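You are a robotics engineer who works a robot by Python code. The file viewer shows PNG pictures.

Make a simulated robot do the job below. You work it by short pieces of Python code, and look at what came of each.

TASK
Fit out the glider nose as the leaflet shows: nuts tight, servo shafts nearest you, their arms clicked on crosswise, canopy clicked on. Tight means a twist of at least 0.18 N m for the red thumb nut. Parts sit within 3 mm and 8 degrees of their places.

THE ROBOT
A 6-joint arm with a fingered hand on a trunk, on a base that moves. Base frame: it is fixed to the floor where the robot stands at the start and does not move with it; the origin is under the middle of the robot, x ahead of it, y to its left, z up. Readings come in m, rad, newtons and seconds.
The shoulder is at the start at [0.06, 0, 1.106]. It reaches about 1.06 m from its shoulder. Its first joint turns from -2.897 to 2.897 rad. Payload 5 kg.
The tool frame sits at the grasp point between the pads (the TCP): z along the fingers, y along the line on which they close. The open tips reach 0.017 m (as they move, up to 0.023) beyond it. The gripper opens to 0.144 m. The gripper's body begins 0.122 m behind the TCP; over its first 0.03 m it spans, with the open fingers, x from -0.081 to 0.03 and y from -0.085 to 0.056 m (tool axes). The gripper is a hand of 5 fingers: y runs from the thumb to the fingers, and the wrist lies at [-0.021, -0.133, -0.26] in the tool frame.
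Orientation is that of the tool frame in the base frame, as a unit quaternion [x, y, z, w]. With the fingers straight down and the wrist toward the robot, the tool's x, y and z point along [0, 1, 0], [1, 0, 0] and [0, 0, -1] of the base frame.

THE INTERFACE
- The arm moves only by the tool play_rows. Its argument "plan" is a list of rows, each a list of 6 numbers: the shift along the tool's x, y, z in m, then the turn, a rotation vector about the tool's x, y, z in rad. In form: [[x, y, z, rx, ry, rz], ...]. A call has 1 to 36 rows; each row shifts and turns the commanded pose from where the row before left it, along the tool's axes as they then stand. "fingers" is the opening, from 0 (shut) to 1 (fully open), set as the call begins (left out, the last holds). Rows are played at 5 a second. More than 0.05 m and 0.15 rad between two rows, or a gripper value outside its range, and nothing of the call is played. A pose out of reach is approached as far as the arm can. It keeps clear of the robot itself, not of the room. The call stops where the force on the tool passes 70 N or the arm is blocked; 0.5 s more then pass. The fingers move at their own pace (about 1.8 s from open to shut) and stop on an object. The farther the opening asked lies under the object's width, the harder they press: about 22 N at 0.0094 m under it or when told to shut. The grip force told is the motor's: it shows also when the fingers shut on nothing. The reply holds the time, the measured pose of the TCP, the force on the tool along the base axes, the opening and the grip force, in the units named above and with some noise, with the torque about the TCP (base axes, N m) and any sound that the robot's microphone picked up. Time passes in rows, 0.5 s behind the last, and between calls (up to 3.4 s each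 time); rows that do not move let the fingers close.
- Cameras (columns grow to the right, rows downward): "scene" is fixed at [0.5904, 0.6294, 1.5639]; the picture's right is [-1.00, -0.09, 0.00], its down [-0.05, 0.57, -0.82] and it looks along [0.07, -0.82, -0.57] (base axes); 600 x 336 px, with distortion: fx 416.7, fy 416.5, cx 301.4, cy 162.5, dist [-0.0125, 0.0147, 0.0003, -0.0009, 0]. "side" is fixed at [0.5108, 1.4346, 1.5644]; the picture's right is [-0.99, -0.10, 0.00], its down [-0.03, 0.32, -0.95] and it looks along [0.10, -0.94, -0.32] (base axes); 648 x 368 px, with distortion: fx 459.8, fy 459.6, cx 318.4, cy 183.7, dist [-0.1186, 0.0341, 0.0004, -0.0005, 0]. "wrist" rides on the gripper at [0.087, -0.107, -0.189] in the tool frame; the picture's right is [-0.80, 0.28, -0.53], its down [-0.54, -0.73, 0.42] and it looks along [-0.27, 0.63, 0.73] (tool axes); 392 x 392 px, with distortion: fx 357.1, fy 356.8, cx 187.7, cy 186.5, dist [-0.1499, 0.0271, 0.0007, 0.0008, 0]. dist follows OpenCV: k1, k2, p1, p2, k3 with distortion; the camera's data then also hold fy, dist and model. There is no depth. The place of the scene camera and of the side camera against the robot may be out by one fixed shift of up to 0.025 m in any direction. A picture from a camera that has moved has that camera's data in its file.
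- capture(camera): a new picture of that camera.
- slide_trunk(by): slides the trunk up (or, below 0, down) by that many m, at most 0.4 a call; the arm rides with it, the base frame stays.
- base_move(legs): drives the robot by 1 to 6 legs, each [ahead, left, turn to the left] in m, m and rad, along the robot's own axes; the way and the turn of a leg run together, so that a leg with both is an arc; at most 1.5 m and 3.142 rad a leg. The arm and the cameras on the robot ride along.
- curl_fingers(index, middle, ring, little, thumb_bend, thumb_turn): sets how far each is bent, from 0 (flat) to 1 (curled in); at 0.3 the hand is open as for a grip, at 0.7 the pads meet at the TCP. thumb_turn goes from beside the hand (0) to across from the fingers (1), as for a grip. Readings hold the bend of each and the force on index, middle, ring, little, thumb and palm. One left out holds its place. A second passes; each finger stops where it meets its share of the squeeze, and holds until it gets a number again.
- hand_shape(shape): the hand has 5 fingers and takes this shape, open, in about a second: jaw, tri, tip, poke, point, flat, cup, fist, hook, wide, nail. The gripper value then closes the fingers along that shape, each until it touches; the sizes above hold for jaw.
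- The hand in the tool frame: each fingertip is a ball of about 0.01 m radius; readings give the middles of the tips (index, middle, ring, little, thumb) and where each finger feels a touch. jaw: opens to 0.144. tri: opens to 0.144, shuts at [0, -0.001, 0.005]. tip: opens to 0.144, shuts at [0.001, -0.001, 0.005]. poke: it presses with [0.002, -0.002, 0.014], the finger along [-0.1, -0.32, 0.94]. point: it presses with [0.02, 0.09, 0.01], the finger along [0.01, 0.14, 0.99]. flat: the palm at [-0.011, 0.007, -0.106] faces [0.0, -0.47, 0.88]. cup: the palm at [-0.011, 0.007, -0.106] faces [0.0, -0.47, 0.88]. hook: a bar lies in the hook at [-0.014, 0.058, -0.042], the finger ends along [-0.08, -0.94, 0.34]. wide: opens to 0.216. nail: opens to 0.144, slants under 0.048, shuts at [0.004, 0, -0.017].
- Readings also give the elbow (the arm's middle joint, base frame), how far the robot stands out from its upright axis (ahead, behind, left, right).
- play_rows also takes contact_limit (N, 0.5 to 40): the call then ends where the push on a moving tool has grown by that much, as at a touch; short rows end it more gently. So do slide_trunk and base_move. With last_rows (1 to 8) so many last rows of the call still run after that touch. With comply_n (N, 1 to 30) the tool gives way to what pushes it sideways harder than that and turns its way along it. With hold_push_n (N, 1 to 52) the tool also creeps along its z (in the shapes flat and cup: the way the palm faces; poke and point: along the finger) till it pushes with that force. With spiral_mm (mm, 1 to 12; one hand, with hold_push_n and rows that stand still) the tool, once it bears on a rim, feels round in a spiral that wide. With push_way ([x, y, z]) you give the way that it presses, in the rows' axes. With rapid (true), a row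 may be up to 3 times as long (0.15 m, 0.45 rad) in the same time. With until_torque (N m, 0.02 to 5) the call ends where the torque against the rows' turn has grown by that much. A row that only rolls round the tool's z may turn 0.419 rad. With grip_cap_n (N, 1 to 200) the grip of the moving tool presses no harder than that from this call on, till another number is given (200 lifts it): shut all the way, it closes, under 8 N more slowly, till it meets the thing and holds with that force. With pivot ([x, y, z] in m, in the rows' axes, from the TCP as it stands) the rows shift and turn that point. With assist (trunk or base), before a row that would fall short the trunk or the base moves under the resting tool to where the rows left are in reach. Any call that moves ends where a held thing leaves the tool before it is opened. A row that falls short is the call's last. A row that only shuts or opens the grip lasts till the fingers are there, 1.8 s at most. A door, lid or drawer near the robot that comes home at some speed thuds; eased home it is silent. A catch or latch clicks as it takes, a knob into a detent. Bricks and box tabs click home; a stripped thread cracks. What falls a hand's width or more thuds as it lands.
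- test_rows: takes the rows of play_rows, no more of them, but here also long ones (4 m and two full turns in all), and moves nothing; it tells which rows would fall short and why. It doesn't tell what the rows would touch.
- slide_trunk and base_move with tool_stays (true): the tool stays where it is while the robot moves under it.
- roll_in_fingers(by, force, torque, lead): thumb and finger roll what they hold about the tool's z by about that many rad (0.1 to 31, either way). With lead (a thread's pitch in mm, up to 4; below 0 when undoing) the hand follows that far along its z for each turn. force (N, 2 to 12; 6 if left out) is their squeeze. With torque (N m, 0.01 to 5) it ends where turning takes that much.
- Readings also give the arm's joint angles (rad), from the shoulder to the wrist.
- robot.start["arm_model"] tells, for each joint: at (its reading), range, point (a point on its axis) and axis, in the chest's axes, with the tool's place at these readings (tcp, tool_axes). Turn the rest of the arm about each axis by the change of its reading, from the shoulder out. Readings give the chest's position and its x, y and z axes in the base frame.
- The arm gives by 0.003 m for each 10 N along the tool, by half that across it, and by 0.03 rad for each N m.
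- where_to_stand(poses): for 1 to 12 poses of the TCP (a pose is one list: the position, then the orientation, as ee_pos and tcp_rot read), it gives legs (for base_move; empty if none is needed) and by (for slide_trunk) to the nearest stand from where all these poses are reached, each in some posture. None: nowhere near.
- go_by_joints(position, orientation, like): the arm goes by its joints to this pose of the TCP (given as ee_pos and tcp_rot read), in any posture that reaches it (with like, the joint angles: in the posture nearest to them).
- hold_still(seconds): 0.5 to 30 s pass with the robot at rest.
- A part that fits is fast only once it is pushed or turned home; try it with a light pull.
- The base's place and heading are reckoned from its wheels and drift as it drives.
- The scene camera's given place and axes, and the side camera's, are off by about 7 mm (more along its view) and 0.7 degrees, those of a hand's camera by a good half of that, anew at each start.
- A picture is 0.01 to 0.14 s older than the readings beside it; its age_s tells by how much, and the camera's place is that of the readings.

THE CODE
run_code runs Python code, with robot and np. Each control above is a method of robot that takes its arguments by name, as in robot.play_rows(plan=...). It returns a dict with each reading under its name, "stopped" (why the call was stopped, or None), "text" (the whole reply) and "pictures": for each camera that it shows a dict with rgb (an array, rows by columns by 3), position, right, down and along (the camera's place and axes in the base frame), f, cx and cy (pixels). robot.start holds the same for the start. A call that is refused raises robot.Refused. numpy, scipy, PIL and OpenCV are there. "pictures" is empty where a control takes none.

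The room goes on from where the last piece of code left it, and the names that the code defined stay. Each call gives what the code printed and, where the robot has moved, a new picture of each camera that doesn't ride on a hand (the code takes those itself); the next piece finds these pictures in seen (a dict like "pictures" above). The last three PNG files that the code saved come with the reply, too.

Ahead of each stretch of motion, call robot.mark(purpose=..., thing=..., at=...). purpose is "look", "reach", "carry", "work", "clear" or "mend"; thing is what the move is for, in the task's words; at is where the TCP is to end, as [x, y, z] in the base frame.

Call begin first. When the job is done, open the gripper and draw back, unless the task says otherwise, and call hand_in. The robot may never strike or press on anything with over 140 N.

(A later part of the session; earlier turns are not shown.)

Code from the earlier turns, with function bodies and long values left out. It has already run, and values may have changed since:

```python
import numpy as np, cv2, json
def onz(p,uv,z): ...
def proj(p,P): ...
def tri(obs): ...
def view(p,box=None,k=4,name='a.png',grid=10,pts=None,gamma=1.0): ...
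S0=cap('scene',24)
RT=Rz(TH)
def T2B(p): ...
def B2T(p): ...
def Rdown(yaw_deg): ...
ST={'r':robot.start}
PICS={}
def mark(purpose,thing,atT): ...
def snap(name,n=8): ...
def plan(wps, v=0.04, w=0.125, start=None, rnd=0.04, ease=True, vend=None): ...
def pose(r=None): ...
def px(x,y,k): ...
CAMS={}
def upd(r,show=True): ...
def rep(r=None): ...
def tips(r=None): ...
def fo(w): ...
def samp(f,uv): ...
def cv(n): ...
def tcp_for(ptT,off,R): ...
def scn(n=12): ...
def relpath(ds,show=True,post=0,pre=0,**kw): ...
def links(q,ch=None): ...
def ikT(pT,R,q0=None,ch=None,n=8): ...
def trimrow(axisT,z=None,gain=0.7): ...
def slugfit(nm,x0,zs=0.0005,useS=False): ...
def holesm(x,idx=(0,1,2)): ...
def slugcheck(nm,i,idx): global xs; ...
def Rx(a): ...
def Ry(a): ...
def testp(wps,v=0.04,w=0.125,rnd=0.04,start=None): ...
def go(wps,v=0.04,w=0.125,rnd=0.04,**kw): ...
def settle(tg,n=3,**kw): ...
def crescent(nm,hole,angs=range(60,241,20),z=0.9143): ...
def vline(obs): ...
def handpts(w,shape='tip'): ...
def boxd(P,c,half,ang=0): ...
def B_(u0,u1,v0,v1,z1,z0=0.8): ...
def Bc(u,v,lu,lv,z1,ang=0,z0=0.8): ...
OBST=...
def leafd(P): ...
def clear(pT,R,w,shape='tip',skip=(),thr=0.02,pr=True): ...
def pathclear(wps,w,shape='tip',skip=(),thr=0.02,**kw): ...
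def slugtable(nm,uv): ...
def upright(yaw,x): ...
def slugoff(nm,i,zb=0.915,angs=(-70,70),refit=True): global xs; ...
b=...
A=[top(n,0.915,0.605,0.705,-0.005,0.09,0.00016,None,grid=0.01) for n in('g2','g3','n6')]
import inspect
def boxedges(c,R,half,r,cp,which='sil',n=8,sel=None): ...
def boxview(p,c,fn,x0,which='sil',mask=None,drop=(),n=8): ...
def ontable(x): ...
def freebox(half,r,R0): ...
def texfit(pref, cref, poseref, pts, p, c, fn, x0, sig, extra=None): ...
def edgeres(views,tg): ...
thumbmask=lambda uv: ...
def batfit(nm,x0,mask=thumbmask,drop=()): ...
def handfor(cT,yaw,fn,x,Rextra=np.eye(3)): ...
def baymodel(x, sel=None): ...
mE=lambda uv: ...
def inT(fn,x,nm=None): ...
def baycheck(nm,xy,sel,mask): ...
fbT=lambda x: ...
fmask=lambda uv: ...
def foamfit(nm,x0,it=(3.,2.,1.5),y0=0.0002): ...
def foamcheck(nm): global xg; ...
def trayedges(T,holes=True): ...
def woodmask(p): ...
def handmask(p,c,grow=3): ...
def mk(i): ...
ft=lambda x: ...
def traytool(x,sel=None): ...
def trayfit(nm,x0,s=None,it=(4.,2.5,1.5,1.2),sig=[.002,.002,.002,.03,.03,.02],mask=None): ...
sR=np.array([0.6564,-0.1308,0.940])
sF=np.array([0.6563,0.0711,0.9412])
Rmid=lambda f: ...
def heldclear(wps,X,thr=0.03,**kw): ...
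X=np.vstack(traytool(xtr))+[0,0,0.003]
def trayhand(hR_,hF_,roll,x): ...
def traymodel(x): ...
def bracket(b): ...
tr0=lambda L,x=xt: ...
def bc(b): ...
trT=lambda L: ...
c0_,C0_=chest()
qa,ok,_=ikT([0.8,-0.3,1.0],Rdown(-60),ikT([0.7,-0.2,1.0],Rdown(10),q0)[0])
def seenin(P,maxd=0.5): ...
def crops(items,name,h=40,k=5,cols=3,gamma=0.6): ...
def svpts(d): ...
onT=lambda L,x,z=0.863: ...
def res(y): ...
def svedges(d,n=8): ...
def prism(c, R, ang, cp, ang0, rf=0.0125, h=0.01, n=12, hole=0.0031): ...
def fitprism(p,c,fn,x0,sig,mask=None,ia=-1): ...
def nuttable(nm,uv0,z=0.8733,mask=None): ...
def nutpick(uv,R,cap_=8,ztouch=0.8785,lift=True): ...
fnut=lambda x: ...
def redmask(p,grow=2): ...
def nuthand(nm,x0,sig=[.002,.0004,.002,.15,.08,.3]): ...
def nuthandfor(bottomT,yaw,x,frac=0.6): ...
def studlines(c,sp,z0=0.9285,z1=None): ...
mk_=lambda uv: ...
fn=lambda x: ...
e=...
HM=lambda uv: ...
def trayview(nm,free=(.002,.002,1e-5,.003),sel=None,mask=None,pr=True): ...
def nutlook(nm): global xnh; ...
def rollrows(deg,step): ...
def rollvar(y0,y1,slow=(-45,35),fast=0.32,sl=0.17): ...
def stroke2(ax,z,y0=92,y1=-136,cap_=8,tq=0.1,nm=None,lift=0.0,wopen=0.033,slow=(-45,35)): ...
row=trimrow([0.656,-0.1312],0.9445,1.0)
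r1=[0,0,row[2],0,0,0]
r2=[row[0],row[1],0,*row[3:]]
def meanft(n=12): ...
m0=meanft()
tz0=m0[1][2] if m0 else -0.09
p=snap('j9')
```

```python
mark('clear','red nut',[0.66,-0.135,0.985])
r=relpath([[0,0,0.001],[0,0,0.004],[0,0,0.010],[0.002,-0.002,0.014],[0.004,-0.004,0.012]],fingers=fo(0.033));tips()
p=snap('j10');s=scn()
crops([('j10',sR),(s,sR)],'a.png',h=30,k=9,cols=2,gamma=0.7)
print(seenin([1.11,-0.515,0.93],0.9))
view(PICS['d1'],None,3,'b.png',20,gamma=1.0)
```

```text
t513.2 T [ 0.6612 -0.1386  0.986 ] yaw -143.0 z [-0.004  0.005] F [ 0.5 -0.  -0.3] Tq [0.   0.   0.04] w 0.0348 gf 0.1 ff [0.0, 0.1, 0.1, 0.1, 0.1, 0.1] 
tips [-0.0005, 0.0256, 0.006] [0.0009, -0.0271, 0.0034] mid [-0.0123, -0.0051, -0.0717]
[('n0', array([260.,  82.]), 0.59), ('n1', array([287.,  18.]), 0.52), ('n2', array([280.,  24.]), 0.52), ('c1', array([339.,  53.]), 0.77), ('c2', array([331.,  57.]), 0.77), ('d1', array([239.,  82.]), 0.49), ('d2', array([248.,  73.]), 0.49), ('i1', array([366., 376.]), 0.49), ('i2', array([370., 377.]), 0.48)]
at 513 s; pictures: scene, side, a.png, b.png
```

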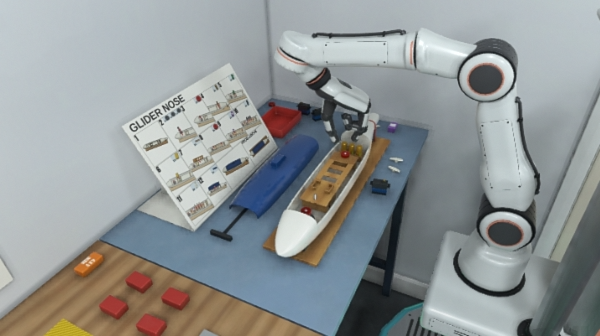

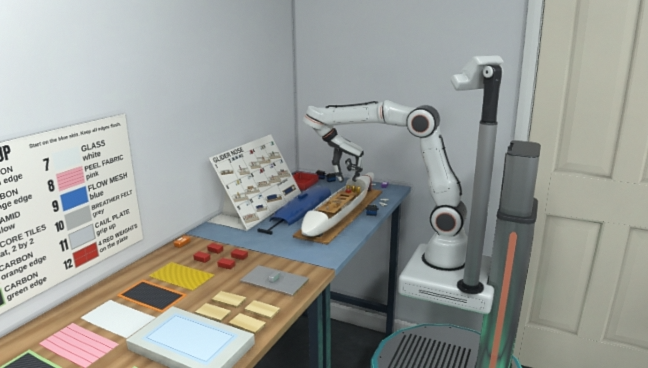

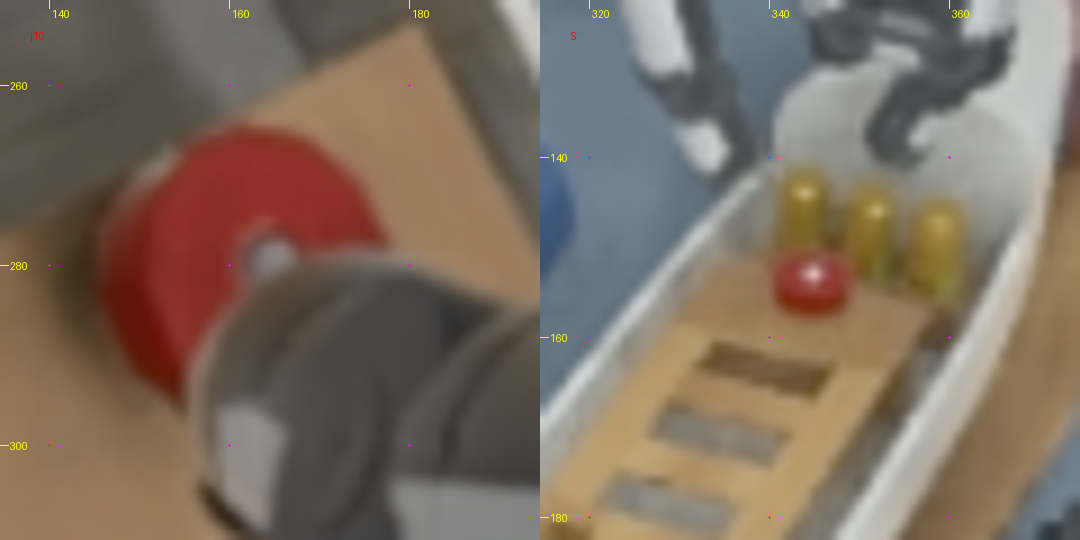

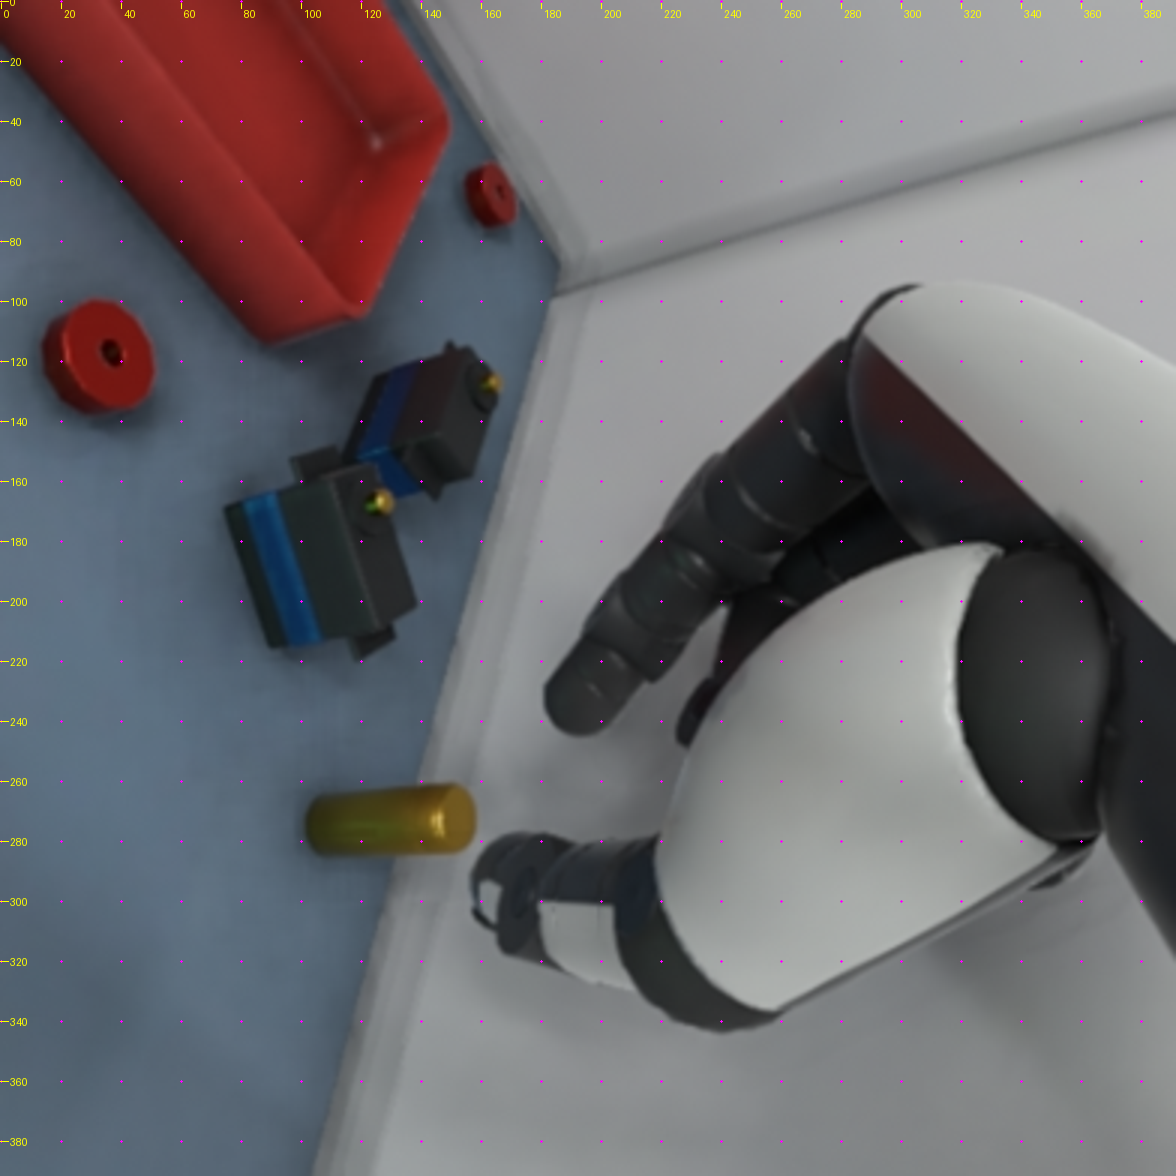

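```python
import matplotlib; matplotlib.use('Agg'); import matplotlib.pyplot as plt
fig,axs=plt.subplots(1,5,figsize=(16,4));A=[];b=[]
S0=CAMS['S']
for axx,(nm,p,c) in zip(axs,[(n,PICS[n],cv(n)) for n in('n0','d1','i1','c1')]+[('S',S0,S0)]):
    o=B2T(c['position']);c0=np.array([1.112,-0.518]);d=c0-o[:2];d/=np.linalg.norm(d);nr=np.array([-d[1],d[0]]);ts=np.arange(-0.03,0.03,0.0005);zs=np.linspace(0.89,0.96,30)
    I=[]
    for t in ts:
        uv=proj(c,np.c_[np.tile(c0+t*nr,(30,1)),zs]@RT.T);ok=(uv.min(1)>2)&(uv[:,0]<p['rgb'].shape[1]-3)&(uv[:,1]<p['rgb'].shape[0]-3);I.append(samp(p['rgbf'],uv[ok]).mean() if ok.any() else np.nan)
    I=np.array(I);axx.plot(ts*1000,I);axx.set_title(nm+str(nr.round(2)));t=ts[np.nanargmin(I)];print(nm,t,nr);A.append(nr);b.append(nr@c0+t)
plt.savefig('a.png');print(np.linalg.lstsq(np.array(A),np.array(b),rcond=None)[0])
obs=[(cv('d1'),px(501,192,3)),(cv('n0'),px(598,308,3)),(cv('i3'),px(811,1167,3))]
X,e=tri(obs);print(B2T(X),e);print([B2T(onz(c_,uv,0.8735)) for c_,uv in obs])
```

```text
Traceback (most recent call last):
  File "code178", line 1, in <module>
    import matplotlib; matplotlib.use('Agg'); import matplotlib.pyplot as plt
    ^^^^^^^^^^^^^^^^^
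ModuleNotFoundError: No module named 'matplotlib'
at 513 s; pictures: none, as the robot has not moved
```

```python
A=[];b=[];S0=CAMS['S']
for nm,p,c in [(n,PICS[n],cv(n)) for n in('n0','d1','i1','c1')]+[('S',S0,S0)]:
    o=B2T(c['position']);c0=np.array([1.112,-0.518]);d=c0-o[:2];d/=np.linalg.norm(d);nr=np.array([-d[1],d[0]]);ts=np.arange(-0.02,0.0201,0.001);zs=np.linspace(0.89,0.96,30)
    I=[]
    for t in ts:
        uv=proj(c,np.c_[np.tile(c0+t*nr,(30,1)),zs]@RT.T);ok=(uv.min(1)>2)&(uv[:,0]<p['rgb'].shape[1]-3)&(uv[:,1]<p['rgb'].shape[0]-3);I.append(samp(p['rgbf'],uv[ok]).mean() if ok.any() else np.nan)
    I=np.array(I);g=np.abs(np.diff(I));t=(ts[1:]+ts[:-1])[np.nanargmax(g)]/2;print(nm,round(t,4),nr.round(2),I.round().astype(int));A.append(nr);b.append(nr@c0+t)
print(np.linalg.lstsq(np.array(A),np.array(b),rcond=None)[0])
obs=[(cv('d1'),px(501,192,3)),(cv('n0'),px(598,308,3)),(cv('i3'),px(811,1167,3))]
X,e=tri(obs);print(B2T(X),e);print([B2T(onz(c_,uv,0.8735)) for c_,uv in obs])
```

```text
n0 -0.0005 [0.6 0.8] [156 156 156 156 156 155 155 154 154 152 151 148 146 143 140 138 135 133
 131 128 123 119 117 117 120 122 124 126 127 129 131 133 136 138 140 141
 142 143 143 143 143]
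d1 0.0015 [0.53 0.85] [160 159 159 159 159 159 159 159 158 157 156 155 153 151 149 147 145 142
 139 137 133 126 117 110 109 115 122 126 128 129 130 131 132 134 136 138
 140 143 145 146 147]
code179:7: RuntimeWarning: invalid value encountered in cast
  I=np.array(I);g=np.abs(np.diff(I));t=(ts[1:]+ts[:-1])[np.nanargmax(g)]/2;print(nm,round(t,4),nr.round(2),I.round().astype(int));A.append(nr);b.append(nr@c0+t)
i1 0.0015 [0.39 0.92] [-9223372036854775808 -9223372036854775808 -9223372036854775808
 -9223372036854775808 -9223372036854775808 -9223372036854775808
 -9223372036854775808                  165                  169
                  171                  171                  171
                  170                  169                  167
                  164                  161                  156
                  152                  147                  143
                  134                  120                  113
                  117                  121                  123
                  125                  128                  132
                  137                  142                  145
                  148                  150                  152
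                  154                  154                  154
                  154                  154]
c1 0.0005 [0.37 0.93] [157 157 157 157 157 157 157 157 157 157 156 155 154 153 151 148 145 141
 137 133 128 123 119 117 117 120 124 126 126 127 128 131 134 138 141 143
 145 147 148 149 150]
S 0.0075 [0.86 0.52] [161 160 160 159 158 156 155 153 151 148 146 143 141 139 137 136 134 132
 130 129 129 129 131 133 135 137 139 142 145 147 149 151 153 154 154 155
 155 155 155 156 156]
[ 1.1216 -0.522 ]
[ 1.0686 -0.4334  0.8733] [0.0003, 0.0013, 0.0014]
[array([ 1.0677, -0.4332,  0.8735]), array([ 1.0695, -0.4349,  0.8735]), array([ 1.0672, -0.4316,  0.8735])]
at 513 s; pictures: none, as the robot has not moved
```

```python
src=inspect.getsource(handpts).replace("((-0.015,0),(-0.038,0.005),(-0.06,0.018))","((-0.015,0),(-0.038,0.008),(-0.059,0.022))");exec(src)
n3=np.array([1.0685,-0.4334,0.8725])
def clear2(t,R,w,shape):
    X,rad,nm=handpts(w,shape);P=np.array(t)+(X@R.T)@RT;out=[]
    for k,b in list(OBST.items())+[('leaflet',None)]:
        d=(leafd(P) if b is None else boxd(P,*b))-rad
        if k=='table': d=np.where([n[:4] in('curl','palm') for n in nm],d,9)
        i=d.argmin();out.append((round(float(d[i])*1000),k,nm[i]))
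    return sorted(out)
res_=[]
for yaw in range(-115,-44,5):
    for lean in np.arange(-0.15,0.61,0.05):
        for tx in(-0.06,-0.03,0,0.03):
            R=Rdown(yaw)@Rx(tx)@Ry(lean);t=tcp_for(n3,[0.003,-0.0007,-0.017],R)
            cl=clear2(t,R,0.026,'nail')
            if cl[0][0]<2: continue
            need=None
            for du in(0,0.02,0.04,0.06,0.08,0.1,0.13,0.16):
                q,ok,sv=ikT(t,R,qa,(c0_+T2B([du,0,0.0]),C0_))
                if ok and sv>0.02: need=du;break
            res_.append((cl[0][0],yaw,round(float(lean),2),tx,need,round(float(sv),3),cl[:4]))
for o in sorted(res_,key=lambda a:(-a[0]))[:25]: print(o)
```

```text
(10, -90, 0.45, -0.03, 0, 0.022, [(10, 'redbox', 'th3'), (10, 'table', 'curl'), (11, 'wallR', 'idx2'), (13, 'wallB', 'cam')])
(10, -90, 0.45, 0, 0.02, 0.045, [(10, 'table', 'curl'), (10, 'wallR', 'idx2'), (11, 'redbox', 'th3'), (13, 'wallB', 'cam')])
(9, -90, 0.45, 0.03, 0.02, 0.042, [(9, 'table', 'curl'), (9, 'wallR', 'idx2'), (12, 'redbox', 'th3'), (13, 'wallB', 'cam')])
(9, -85, 0.4, 0, 0.02, 0.04, [(9, 'wallR', 'idx2'), (10, 'redbox', 'th3'), (13, 'table', 'curl'), (13, 'wallB', 'cam')])
(8, -95, 0.5, -0.06, 0, 0.031, [(8, 'table', 'curl'), (10, 'redbox', 'th3'), (12, 'wallB', 'cam'), (13, 'sv3s', 'palm')])
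(8, -95, 0.5, -0.03, 0, 0.028, [(8, 'table', 'curl'), (11, 'redbox', 'th3'), (12, 'wallR', 'idx2'), (13, 'sv3s', 'palm')])
(8, -90, 0.45, -0.06, 0, 0.028, [(8, 'redbox', 'th3'), (11, 'table', 'curl'), (12, 'wallR', 'idx2'), (13, 'wallB', 'cam')])
(8, -85, 0.4, -0.03, 0.02, 0.044, [(8, 'redbox', 'th3'), (10, 'wallR', 'idx2'), (13, 'table', 'curl'), (14, 'wallB', 'cam')])
(8, -85, 0.4, 0.03, 0.02, 0.035, [(8, 'wallR', 'idx2'), (10, 'redbox', 'th2'), (12, 'table', 'curl'), (13, 'wallB', 'cam')])
(8, -85, 0.45, 0.03, 0, 0.022, [(8, 'redbox', 'th2'), (8, 'wallR', 'idx2'), (9, 'table', 'curl'), (23, 'sv3t', 'curlT')])
(7, -95, 0.5, 0, 0, 0.023, [(7, 'table', 'curl'), (11, 'wallR', 'idx2'), (12, 'redbox', 'th3'), (13, 'sv3', 'palm')])
(7, -95, 0.5, 0.03, 0.02, 0.046, [(7, 'table', 'curl'), (10, 'wallR', 'idx2'), (13, 'redbox', 'th3'), (13, 'sv3', 'palm')])
(7, -90, 0.5, -0.03, 0, 0.04, [(7, 'redbox', 'th3'), (8, 'table', 'curl'), (11, 'wallR', 'idx2'), (16, 'sv3', 'palm')])
(7, -90, 0.5, 0, 0, 0.036, [(7, 'table', 'curl'), (8, 'redbox', 'th3'), (10, 'wallR', 'idx2'), (16, 'sv3', 'palm')])
(7, -90, 0.5, 0.03, 0, 0.032, [(7, 'table', 'curl'), (9, 'wallR', 'idx2'), (10, 'redbox', 'th3'), (16, 'sv3', 'palm')])
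(7, -85, 0.4, -0.06, 0, 0.021, [(7, 'redbox', 'th3'), (11, 'wallR', 'idx2'), (13, 'table', 'curl'), (15, 'wallB', 'cam')])
(7, -85, 0.45, 0, 0, 0.029, [(7, 'redbox', 'th3'), (9, 'wallR', 'idx2'), (10, 'table', 'curl'), (23, 'sv3t', 'curlT')])
(7, -85, 0.5, 0.03, 0, 0.04, [(7, 'redbox', 'th2'), (7, 'table', 'curl'), (8, 'wallR', 'idx2'), (19, 'sv3t', 'curlT')])
(7, -80, 0.35, 0, 0.02, 0.033, [(7, 'redbox', 'th2'), (8, 'wallR', 'curlP'), (14, 'wallB', 'cam'), (15, 'table', 'curl')])
(6, -95, 0.55, -0.06, 0, 0.045, [(6, 'table', 'curl'), (8, 'redbox', 'th3'), (8, 'sv3', 'palm'), (8, 'sv3s', 'palm')])
(6, -90, 0.5, -0.06, 0, 0.043, [(6, 'redbox', 'th3'), (8, 'table', 'curl'), (12, 'wallR', 'idx2'), (16, 'sv3', 'palm')])
(6, -85, 0.45, -0.03, 0, 0.035, [(6, 'redbox', 'th3'), (10, 'table', 'curl'), (10, 'wallR', 'idx2'), (23, 'sv3t', 'curlT')])
(6, -80, 0.3, -0.06, 0.02, 0.03, [(6, 'wallB', 'cam'), (7, 'redbox', 'th2'), (12, 'wallR', 'idx2'), (17, 'table', 'curl')])
(6, -80, 0.35, -0.06, 0.02, 0.043, [(6, 'redbox', 'th2'), (11, 'wallR', 'curlP'), (16, 'table', 'curl'), (16, 'wallB', 'cam')])
(6, -80, 0.35, -0.03, 0.02, 0.039, [(6, 'redbox', 'th2'), (10, 'wallR', 'curlP'), (15, 'table', 'curl'), (15, 'wallB', 'cam')])
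at 513 s; pictures: none, as the robot has not moved
```

```python
R3=Rdown(-90)@Rx(-0.025)@Ry(0.45);t3=tcp_for(n3,[0.003,-0.0007,-0.017],R3);print(t3,B2T(c0_))
qn=np.array(ST['r']['joint angles'])
qF=ikT([sF[0],sF[1],0.945],Rdown(0),ikT([sF[0],sF[1],0.945],Rdown(-80),qn)[0])[0]
for dz in(0,0.05,0.1,0.15,0.2):
    ch=(c0_+[0,0,dz],C0_);q,ok,sv=ikT(t3,R3,qa,ch);L=links(q,ch)
    print(dz,ok,round(float(sv),3),q.round(2),{k:v.round(3) for k,v in L.items() if k!='tcp'})
    o=[]
    for P,yaw in(([sF[0],sF[1],0.945],10),([0.656,-0.056,0.96],-10),([0.541,-0.0995,0.90],90),([0.541,-0.0995,0.90],-90),([0.533,-0.24,0.86],90),([0.533,-0.24,0.86],-90),([0.60,-0.43,0.88],-30)):
        qq=ikT([0.7,-0.1,1.0],Rdown(yaw/2),qF,ch)[0];qq,ok,sv=ikT(P,Rdown(yaw),qq,ch);o.append((ok,round(float(qq[1]),2)))
    print('     ',o)
```

```text
[ 1.0732 -0.4345  0.8559] [ 0.1719 -0.0517  0.9277]
0 True 0.02 [ 0.33  1.16  0.    0.4  -0.92  1.2   1.23] {'elbow': array([ 0.553, -0.163,  1.034]), 'w1': array([ 0.941, -0.296,  1.078]), 'w2': array([ 0.941, -0.296,  1.078]), 'cam': array([ 1.071, -0.312,  1.071])}
      [(True, -0.39), (True, -0.46), (True, -0.16), (True, -0.38), (False, 0.1), (True, -0.39), (True, -0.05)]
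0.05 True 0.036 [ 0.33  1.14  0.    0.56 -0.93  1.06  1.37] {'elbow': array([ 0.551, -0.162,  1.09 ]), 'w1': array([ 0.941, -0.296,  1.078]), 'w2': array([ 0.941, -0.296,  1.078]), 'cam': array([ 1.071, -0.312,  1.071])}
      [(True, -0.36), (True, -0.43), (True, -0.1), (True, -0.33), (False, 0.16), (True, -0.31), (True, 0.01)]
0.1 True 0.042 [ 0.33  1.17  0.    0.63 -0.95  0.97  1.47] {'elbow': array([ 0.554, -0.163,  1.13 ]), 'w1': array([ 0.941, -0.296,  1.078]), 'w2': array([ 0.941, -0.296,  1.078]), 'cam': array([ 1.071, -0.312,  1.071])}
      [(True, -0.3), (True, -0.38), (True, -0.03), (True, -0.24), (False, 0.24), (True, -0.2), (True, 0.09)]
0.15 True 0.044 [ 0.33  1.22  0.    0.65 -0.98  0.91  1.56] {'elbow': array([ 0.559, -0.165,  1.161]), 'w1': array([ 0.941, -0.296,  1.078]), 'w2': array([ 0.941, -0.296,  1.078]), 'cam': array([ 1.071, -0.312,  1.071])}
      [(True, -0.21), (True, -0.3), (True, 0.07), (True, -0.13), (False, 0.33), (False, -0.06), (True, 0.19)]
0.2 True 0.042 [ 0.33  1.3   0.    0.62 -1.01  0.86  1.63] {'elbow': array([ 0.564, -0.167,  1.184]), 'w1': array([ 0.941, -0.296,  1.078]), 'w2': array([ 0.941, -0.296,  1.078]), 'cam': array([ 1.071, -0.312,  1.071])}
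      [(True, -0.1), (True, -0.19), (True, 0.18), (True, 0.01), (False, 0.44), (False, 0.1), (True, 0.3)]
at 513 s; pictures: none, as the robot has not moved
```

```python
import inspect
S=scn();view(S,None,2,'a.png',grid=50,gamma=0.8)
rep()
R3=Rdown(-90)@Rx(-0.025)@Ry(0.45);t3=np.array([1.0732,-0.4345,0.856])
print(B2T(R3[:,0]),B2T(R3[:,1]),B2T(R3[:,2]))
print(clear2(t3,R3,0.026,'nail')[:8])
print(ST['r']['joint angles'],ST['r'].get('trunk travel'))
X,rad,nm=handpts(0.026,'nail');print([(n,x.round(3),r) for x,r,n in zip(X,rad,nm)][:60])
```

```text
t513.2 T [ 0.6612 -0.1386  0.986 ] yaw -143.0 z [-0.004  0.005] F [ 0.5 -0.  -0.3] Tq [0.   0.   0.04] w 0.0348 gf 0.1 ff [0.0, 0.1, 0.1, 0.1, 0.1, 0.1] 
[0.9004 0.0109 0.4348] [ 0.     -0.9997  0.025 ] [ 0.435  -0.0225 -0.9002]
[(10, 'redbox', 'th3'), (10, 'table', 'curl'), (11, 'wallR', 'idx2'), (13, 'wallB', 'cam'), (21, 'sv3', 'palm'), (22, 'sv3t', 'curlT'), (23, 'sv3s', 'palm'), (53, 'leaflet', 'wrist')]
[-0.019, 0.213, 0.0, 1.497, -1.41, 2.55, 1.438] None
[('idx1', array([ 0.002,  0.023, -0.016]), np.float64(0.01)), ('idx1', array([ 0.003,  0.03 , -0.02 ]), np.float64(0.009833333333333335)), ('idx1', array([ 0.003,  0.036, -0.024]), np.float64(0.009666666666666667)), ('idx1', array([ 0.004,  0.043, -0.028]), np.float64(0.0095)), ('idx2', array([ 0.004,  0.043, -0.028]), np.float64(0.0095)), ('idx2', array([ 0.005,  0.049, -0.036]), np.float64(0.009833333333333335)), ('idx2', array([ 0.006,  0.055, -0.044]), np.float64(0.010166666666666668)), ('idx2', array([ 0.007,  0.06 , -0.052]), np.float64(0.0105)), ('idx3', array([ 0.007,  0.06 , -0.052]), np.float64(0.0105)), ('idx3', array([ 0.008,  0.055, -0.065]), np.float64(0.011333333333333334)), ('idx3', array([ 0.01 ,  0.05 , -0.079]), np.float64(0.012166666666666666)),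 ('idx3', array([ 0.011,  0.045, -0.092]), np.float64(0.013)), ('th1', array([ 0.003, -0.023, -0.018]), np.float64(0.01)), ('th1', array([ 0.003, -0.033, -0.021]), np.float64(0.010666666666666668)), ('th1', array([ 0.003, -0.044, -0.023]), np.float64(0.011333333333333334)), ('th1', array([ 0.003, -0.054, -0.026]), np.float64(0.012)), ('th2', array([ 0.003, -0.054, -0.026]), np.float64(0.012)), ('th2', array([ 0.003, -0.056, -0.039]), np.float64(0.012666666666666668)), ('th2', array([ 0.003, -0.057, -0.053]), np.float64(0.013333333333333332)), ('th2', array([ 0.003, -0.059, -0.066]), np.float64(0.014)), ('th3', array([ 0.003, -0.059, -0.066]), np.float64(0.016)), ('th3', array([ 0.004, -0.049, -0.082]), np.float64(0.019333333333333334)), ('th3', array([ 0.004, -0.04 , -0.099]), np.float64(0.02266666666666667)), ('th3', array([ 0.005, -0.03 , -0.115]), np.float64(0.026)), ('curl', array([-0.015,  0.047, -0.042]), np.float64(0.0105)), ('curl', array([-0.015,  0.035, -0.042]), np.float64(0.0105)), ('curl', array([-0.015,  0.023, -0.041]), np.float64(0.0105)), ('curl', array([-0.015,  0.011, -0.041]), np.float64(0.0105)), ('curlP', array([-0.015,  0.047, -0.042]), np.float64(0.0105)), ('curlP', array([-0.016,  0.046, -0.059]), np.float64(0.011333333333333334)), ('curlP', array([-0.017,  0.046, -0.075]), np.float64(0.012166666666666666)), ('curlP', array([-0.018,  0.045, -0.092]), np.float64(0.013)), ('curlT', array([-0.015,  0.011, -0.041]), np.float64(0.01)), ('curlT', array([-0.015,  0.002, -0.054]), np.float64(0.01)), ('curlT', array([-0.015, -0.006, -0.067]), np.float64(0.01)), ('curl', array([-0.038,  0.047, -0.05 ]), np.float64(0.0105)), ('curl', array([-0.038,  0.035, -0.05 ]), np.float64(0.0105)), ('curl', array([-0.038,  0.023, -0.049]), np.float64(0.0105)), ('curl',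 array([-0.038,  0.011, -0.049]), np.float64(0.0105)), ('curlP', array([-0.038,  0.047, -0.05 ]), np.float64(0.0105)), ('curlP', array([-0.039,  0.046, -0.065]), np.float64(0.011333333333333334)), ('curlP', array([-0.04 ,  0.046, -0.081]), np.float64(0.012166666666666666)), ('curlP', array([-0.041,  0.045, -0.096]), np.float64(0.013)), ('curlT', array([-0.038,  0.011, -0.049]), np.float64(0.01)), ('curlT', array([-0.038,  0.002, -0.062]), np.float64(0.01)), ('curlT', array([-0.038, -0.006, -0.075]), np.float64(0.01)), ('curl', array([-0.059,  0.047, -0.064]), np.float64(0.0105)), ('curl', array([-0.059,  0.035, -0.064]), np.float64(0.0105)), ('curl', array([-0.059,  0.023, -0.063]), np.float64(0.0105)), ('curl', array([-0.059,  0.011, -0.063]), np.float64(0.0105)), ('curlP', array([-0.059,  0.047, -0.064]), np.float64(0.0105)), ('curlP', array([-0.06 ,  0.046, -0.077]), np.float64(0.011333333333333334)), ('curlP', array([-0.061,  0.046, -0.09 ]), np.float64(0.012166666666666666)), ('curlP', array([-0.062,  0.045, -0.103]), np.float64(0.013)), ('curlT', array([-0.059,  0.011, -0.063]), np.float64(0.01)), ('curlT', array([-0.059,  0.002, -0.076]), np.float64(0.01)), ('curlT', array([-0.059, -0.006, -0.089]), np.float64(0.01)), ('palm', array([-0.064,  0.035, -0.102]), np.float64(0.018)), ('palm', array([-0.061,  0.016, -0.115]), np.float64(0.0188)), ('palm', array([-0.059, -0.003, -0.127]), np.float64(0.0196))]
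at 513 s; pictures: a.png
```

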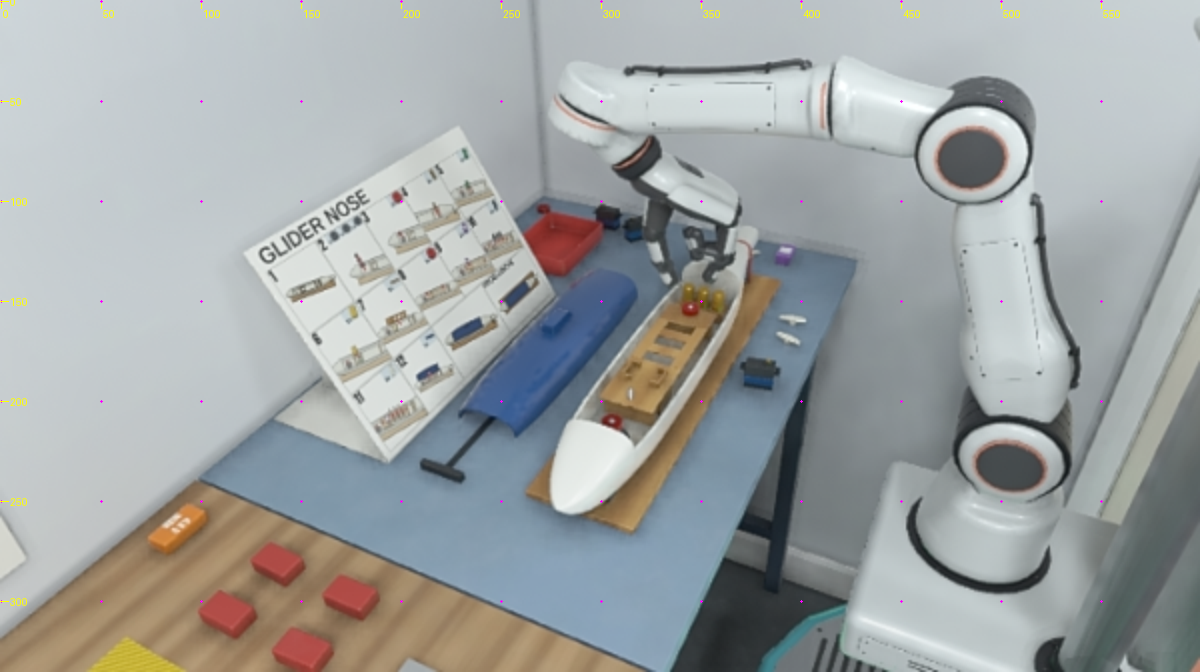

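```python
mark('reach','red nut',t3)
r=upd(robot.slide_trunk(by=0.1))
r=upd(robot.hand_shape(shape='nail'));tips()
zl=B2T(R3[:,2])
wps=[([0.86,-0.36,1.04],Rdown(-110)@Ry(0.25)),(t3-zl*0.12,R3),(t3-zl*0.045,R3)]
print(testp(wps,v=0.045,w=0.13,rnd=0.05))
pathclear(wps,0.026,'nail',v=0.045,w_=None) if False else None
best={}
for p,R in plan(wps,0.045,0.13,rnd=0.05):
    print(B2T(p),clear2(B2T(p),R,0.06,'nail')[:3])
```

```text
t514.9 T [ 0.6613 -0.1374  1.0849] yaw -143.0 z [-0.003  0.003] F [-0.   0.3 -0.7] Tq [ 0.02 -0.02 -0.02] w 0.0349 gf 0.0 ff [0.1, 0.1, 0.0, 0.1, 0.0, 0.0] 
t515.8 T [ 0.6619 -0.1379  1.0853] yaw -143.0 z [-0.003  0.004] F [1.  0.2 0.9] Tq [-0.   -0.05  0.  ] w 0.1434 gf 0.1 ff [0.1, 0.1, 0.0, 0.0, 0.0, 0.0] 
tips [0.0002, 0.0817, 0.0037] [-0.0005, -0.0825, 0.003] mid [-0.0122, -0.0049, -0.0674]
(True, 'every row is in reach\n')
[ 0.6779 -0.1559  1.0816] [(132, 'hoodR1', 'idx1'), (147, 'slug2', 'idx1'), (148, 'slug3', 'idx1')]
[ 0.7076 -0.1891  1.0748] [(122, 'hoodR1', 'idx1'), (141, 'hoodR2', 'idx1'), (143, 'slug1', 'idx1')]
[ 0.7372 -0.2224  1.0681] [(116, 'hoodR1', 'idx1'), (125, 'hoodR2', 'idx1'), (147, 'hullF', 'idx1')]
[ 0.7669 -0.2556  1.0613] [(116, 'hoodR1', 'idx1'), (126, 'hoodR2', 'idx1'), (146, 'tail', 'idx1')]
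[ 0.7965 -0.2889  1.0545] [(130, 'hoodR1', 'idx1'), (137, 'hoodR2', 'idx1'), (149, 'tail', 'idx1')]
[ 0.8256 -0.3214  1.0479] [(118, 'wallR', 'idx2'), (140, 'hoodR1', 'curl'), (144, 'hoodR2', 'curl')]
[ 0.8569 -0.3514  1.0388] [(86, 'wallR', 'idx2'), (141, 'sv2s', 'idx1'), (145, 'wallB', 'cam')]
[ 0.8919 -0.3739  1.0248] [(62, 'wallR', 'idx2'), (125, 'sv2s', 'idx1'), (128, 'wallB', 'cam')]
[ 0.9295 -0.391   1.0072] [(43, 'wallR', 'idx2'), (108, 'sv3s', 'idx1'), (109, 'wallB', 'cam')]
[ 0.9673 -0.4079  0.9893] [(25, 'wallR', 'idx2'), (91, 'wallB', 'cam'), (92, 'sv3s', 'idx1')]
[ 1.0025 -0.4228  0.9696] [(9, 'wallR', 'idx2'), (73, 'wallB', 'cam'), (78, 'redbox', 'th1')]
[ 1.0308 -0.4313  0.9397] [(1, 'wallR', 'idx2'), (48, 'redbox', 'th1'), (54, 'wallB', 'cam')]
[ 1.0469 -0.4331  0.9103] [(-1, 'wallR', 'idx2'), (23, 'redbox', 'th1'), (34, 'sv3s', 'curl')]
[ 1.0536 -0.4335  0.8965] [(-2, 'wallR', 'idx2'), (15, 'redbox', 'th1'), (28, 'sv3', 'curl')]
at 516 s; pictures: scene, side
```

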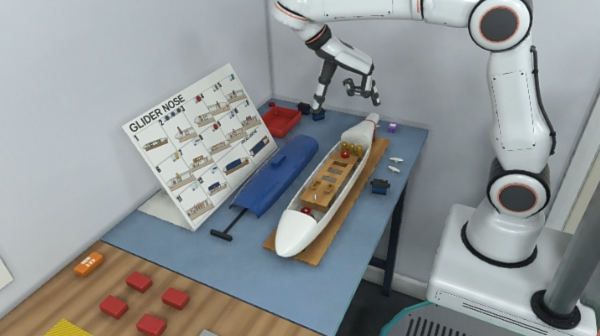

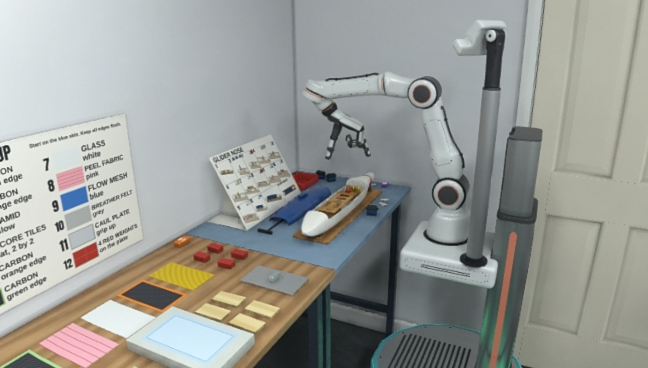

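```python
wps=[([0.86,-0.35,1.04],Rdown(-110)@Ry(0.25)),(t3-zl*0.085+[0,0.004,0],R3)]
r=go(wps,v=0.045,w=0.13,rnd=0.05,fingers=fo(0.026));tips()
p=snap('o1');view(p,None,3,'a.png',grid=50,gamma=0.7,pts=proj(cv('o1'),T2B([1.0685,-0.4334,0.8733])))
print(ST['r']['joint angles'])
```

```text
t519.0 T [ 1.0366 -0.4275  0.9314] yaw -89.7 z [ 0.434 -0.023] F [ 1.2 -1.   0.4] Tq [0.03 0.04 0.  ] w 0.0267 gf 0.1 ff [0.0, 0.0, 0.0, 0.1, 0.0, 0.0] 
tips [0.0037, 0.024, -0.0161] [0.0036, -0.0249, -0.0175] mid [-0.0122, -0.0049, -0.0674]
[0.337, 0.92, 0.0, 0.883, -0.951, 0.955, 1.473]
at 519 s; pictures: scene, side, a.png
```

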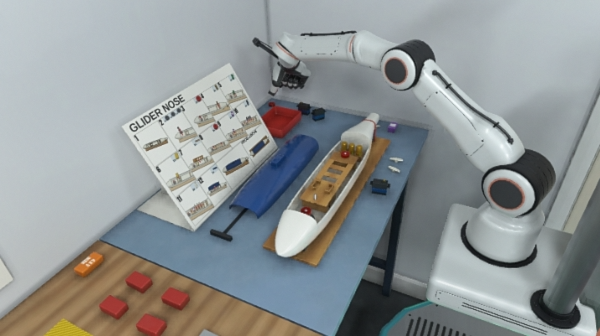

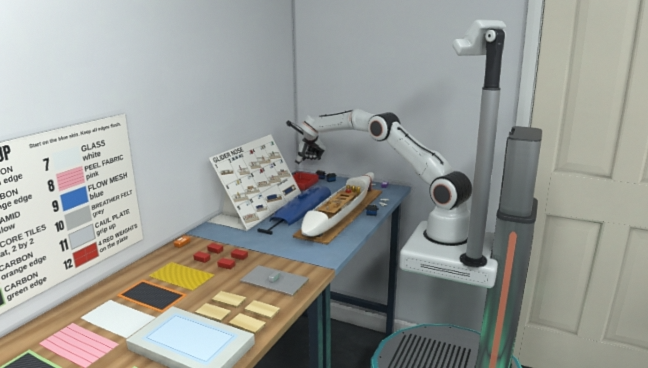

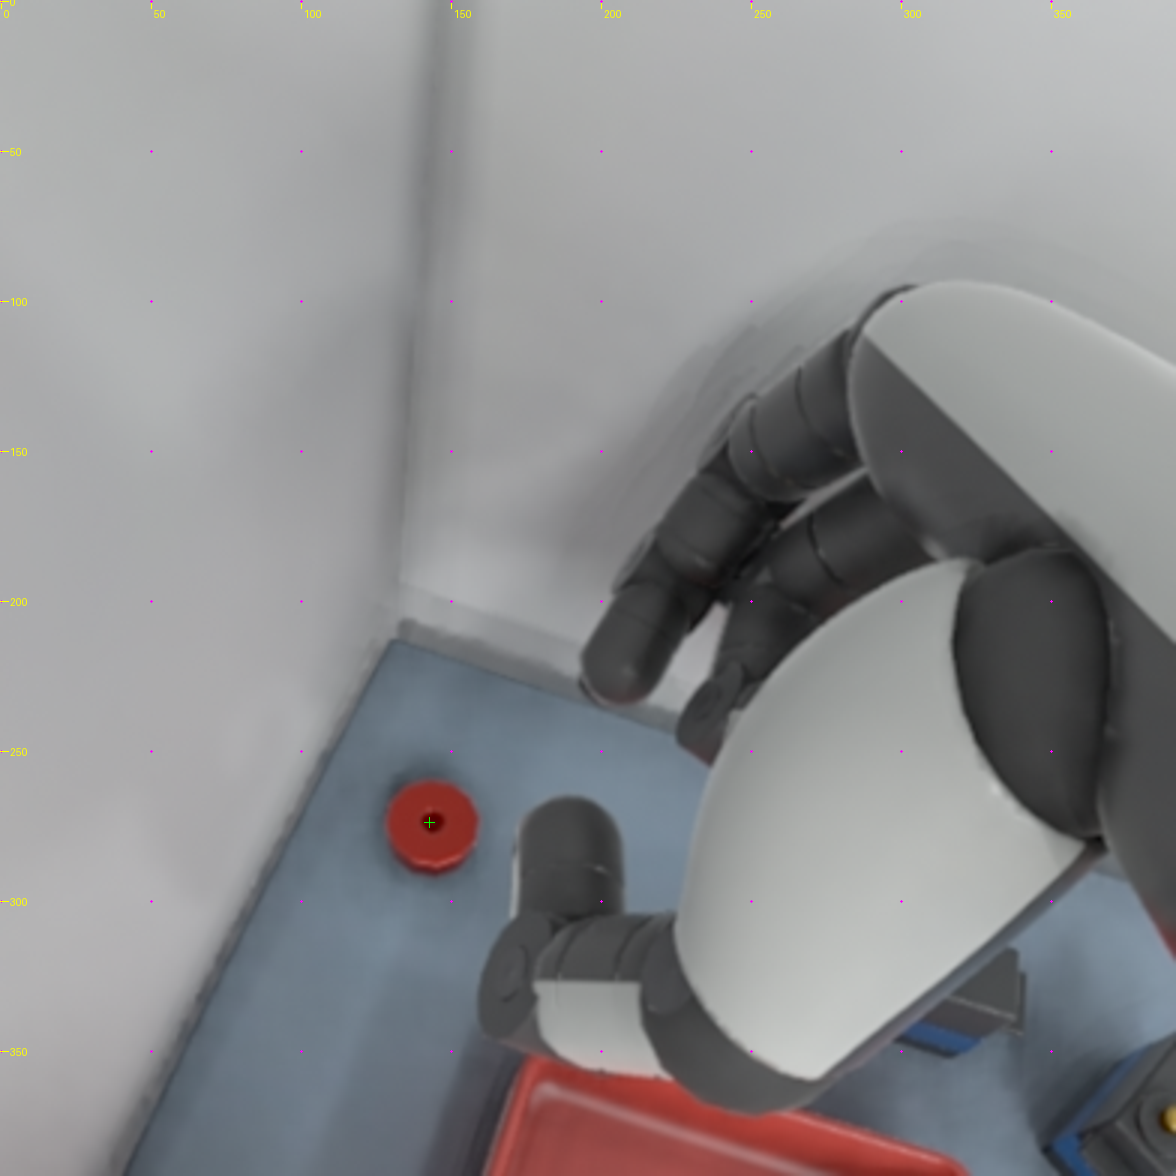

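```python
o=nuttable('o1',(1.0685,-0.4334));print(o[0] if isinstance(o,tuple) else o)
c=cv('o1');print(B2T(c['position']))
for q in [(1180/3-261,640/3),(590/3,686/3),(130/3,1140/3)]: print(B2T(onz(c,q,0.863)))
print(B2T(onz(c,px(395,640,3),0.863)),B2T(onz(c,px(530,1057,3),0.898)))
```

```text
nut [ 1.0677 -0.4343  0.8733  0.1274] score 0.279
[ 1.0677 -0.4343  0.8733  0.1274]
[ 1.0344 -0.3045  1.1463]
[ 1.1016 -0.4939  0.863 ]
[ 1.0384 -0.501   0.863 ]
[ 1.1063 -0.332   0.863 ]
[ 1.1029 -0.494   0.863 ] [ 1.0239 -0.3752  0.898 ]
at 519 s; pictures: none, as the robot has not moved
```

```python
n3=np.array([1.0677,-0.4343])
for yw in (-90,-86,-83):
  for ln in (0.40,0.45,0.5):
    R=Rdown(yw)@Rx(-0.025)@Ry(ln);t=tcp_for([*n3,0.8715],[0.0036,-0.0005,-0.0168],R)
    print(yw,ln,t,clear2(t,R,0.026,'nail')[:5])
```

```text
-90 0.4 [ 1.0709 -0.4352  0.8546] [(4, 'wallB', 'cam'), (10, 'redbox', 'th3'), (10, 'wallR', 'idx2'), (12, 'table', 'curl'), (23, 'sv3t', 'curlT')]
-90 0.45 [ 1.0718 -0.4352  0.8548] [(8, 'redbox', 'th3'), (9, 'table', 'curl'), (10, 'wallR', 'idx2'), (15, 'wallB', 'cam'), (20, 'sv3', 'palm')]
-90 0.5 [ 1.0726 -0.4352  0.855 ] [(6, 'redbox', 'th3'), (7, 'table', 'curl'), (10, 'wallR', 'idx2'), (14, 'sv3', 'palm'), (16, 'sv3s', 'palm')]
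-86 0.4 [ 1.071  -0.435   0.8546] [(7, 'redbox', 'th3'), (10, 'wallR', 'idx2'), (12, 'table', 'curl'), (13, 'wallB', 'cam'), (24, 'sv3t', 'curlT')]
-86 0.45 [ 1.0718 -0.4349  0.8548] [(5, 'redbox', 'th3'), (9, 'table', 'curl'), (9, 'wallR', 'idx2'), (21, 'sv3t', 'curlT'), (23, 'sv3', 'curlT')]
-86 0.5 [ 1.0726 -0.4349  0.855 ] [(3, 'redbox', 'th3'), (7, 'table', 'curl'), (9, 'wallR', 'idx2'), (17, 'sv3t', 'curlT'), (18, 'sv3', 'palm')]
-83 0.4 [ 1.071  -0.4348  0.8546] [(5, 'redbox', 'th3'), (9, 'wallR', 'idx2'), (12, 'table', 'curl'), (20, 'wallB', 'cam'), (25, 'sv3t', 'curlT')]
-83 0.45 [ 1.0718 -0.4347  0.8548] [(3, 'redbox', 'th3'), (9, 'table', 'curl'), (9, 'wallR', 'idx2'), (21, 'sv3t', 'curlT'), (23, 'sv3', 'curlT')]
-83 0.5 [ 1.0727 -0.4346  0.855 ] [(1, 'redbox', 'th3'), (7, 'table', 'curl'), (9, 'wallR', 'idx2'), (17, 'sv3t', 'curlT'), (20, 'sv3', 'curlT')]
at 519 s; pictures: none, as the robot has not moved
```

```python
R3=Rdown(-86)@Rx(-0.025)@Ry(0.40);t3=tcp_for([*n3,0.8715],[0.0036,-0.0005,-0.0168],R3)
mark('reach','red nut',t3)
r=go([(t3+[-0.008,0.001,0.042],R3),(t3+[0,0,0.020],R3)],v=0.012,w=0.03,rnd=0.01,contact_limit=4);tips()
p=snap('o2');o=nuttable('o2',n3)
pp,RR=pose();print('mid of tips',B2T(pp+RR@(np.array(r['fingertips'][0])+r['fingertips'][4])/2))
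view(p,(60,130,300,370),4,'a.png',grid=50,gamma=0.7)
```

```text
t522.8 T [ 1.0714 -0.436   0.8773] yaw -86.0 z [0.392 0.007] F [-0.4 -0.5  0.2] Tq [-0.    0.01 -0.01] w 0.0267 gf 0.1 ff [0.1, 0.0, 0.1, 0.1, 0.0, 0.0] 
tips [0.0037, 0.024, -0.0161] [0.0036, -0.0249, -0.0175] mid [-0.0122, -0.0049, -0.0674]
nut [ 1.0682 -0.4347  0.8733  0.139 ] score 0.216
mid of tips [ 1.0681 -0.4354  0.8942]
at 523 s; pictures: scene, side, a.png
```

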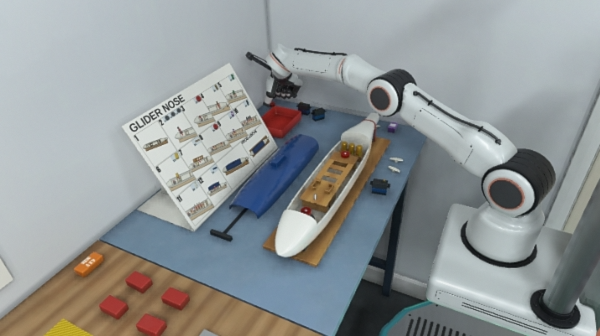

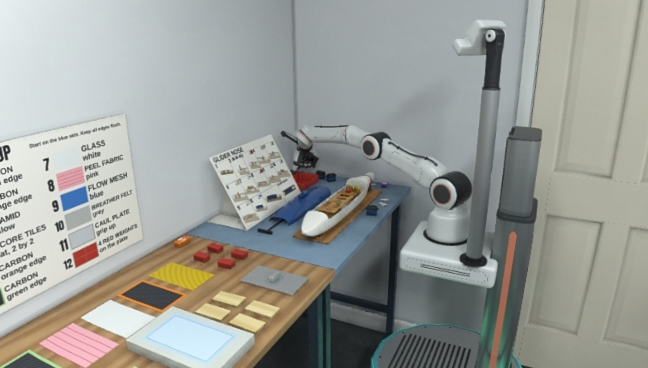

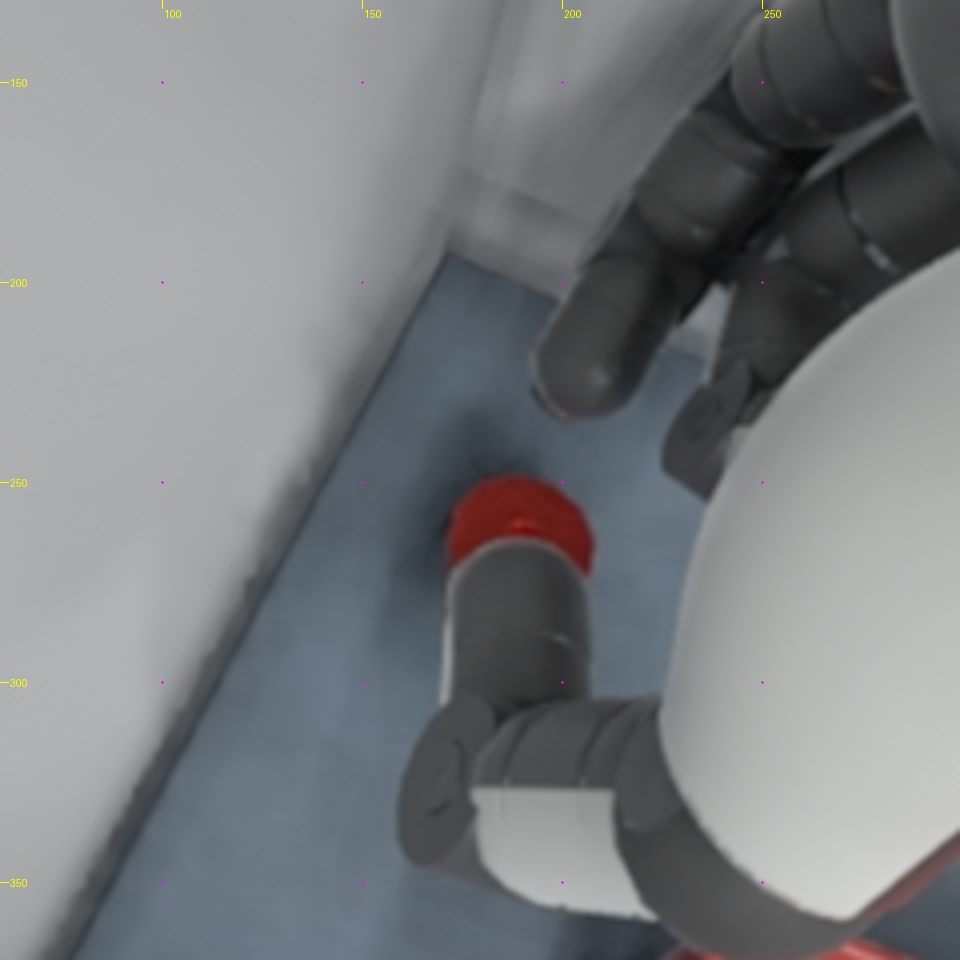

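```python
r=relpath([[-0.0005,0.0004,-0.004]]*2+[[0,0,-0.004]]*2+[[0,0,-0.002]]*6,contact_limit=3);tips()
print(r['text'])
p=snap('o3');view(p,(60,130,300,370),4,'a.png',grid=50,gamma=0.7)
```

```text
t525.1 T [ 1.0703 -0.4347  0.8551] yaw -86.1 z [0.391 0.008] F [ 0.5 -0.4  2.1] Tq [ 0.05 -0.01 -0.02] w 0.0267 gf 0.0 ff [0.0, 0.0, 0.0, 0.1, 1.5, 0.1] STOP:stopped in row 9: the force on the tool changed by as much as was asked; the commanded pose now lies on the row's line, as far along as the tool got
    ['touch: [-, -, -, -, [-0.0041, -0.0267, -0.0064]]', "stopped in row 9: the force on the tool changed by as much as was asked; the commanded pose now lies on the row's line, as far along as the tool got"]
tips [0.0037, 0.024, -0.0161] [0.0032, -0.0239, -0.0181] mid [-0.0122, -0.0049, -0.0674]
t: 525.1
ee_pos: [0.85, -0.7818, 0.8549]
tcp_rot: [0.97, -0.14, 0.196, 0.039]
ft_force: [0.3, -0.5, 2.1]
ft_torque: [0.04, -0.03, -0.02]
grip_width: 0.0267
gripper_force: 0.0
shape: nail
bend: [0.72, 0.93, 0.95, 0.96, 0.48, 1.0]
finger forces: [0.0, 0.0, 0.0, 0.1, 1.5, 0.1]
fingertips: [[0.0037, 0.024, -0.0161], [-0.0122, -0.0049, -0.0674], [-0.0356, -0.0094, -0.0774], [-0.051, -0.0114, -0.0888], [0.0032, -0.0239, -0.0181]]
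touch: [-, -, -, -, [-0.0041, -0.0267, -0.0064]]
joint angles: [0.342, 1.182, 0.0, 0.583, -0.892, 0.986, 1.326]
elbow: [0.4605, -0.3482, 1.1263]
joints allow a turn about the tool's z of: [0.0, -0.698]
trunk travel left (down, up): [-0.436, 0.154]
robot x, y, heading: [0.142, -0.1086, -0.359]
stands out: [0.913, 0.319, 0.319, 0.464]
chest position: [0.1425, -0.1084, 1.0271]
chest axes: [[0.936, -0.352, -0.0018], [0.352, 0.936, 0.0005], [0.0015, -0.0011, 1.0]]
stopped in row 9: the force on the tool changed by as much as was asked; the commanded pose now lies on the row's line, as far along as the tool got
at 525 s; pictures: scene, side, a.png
```

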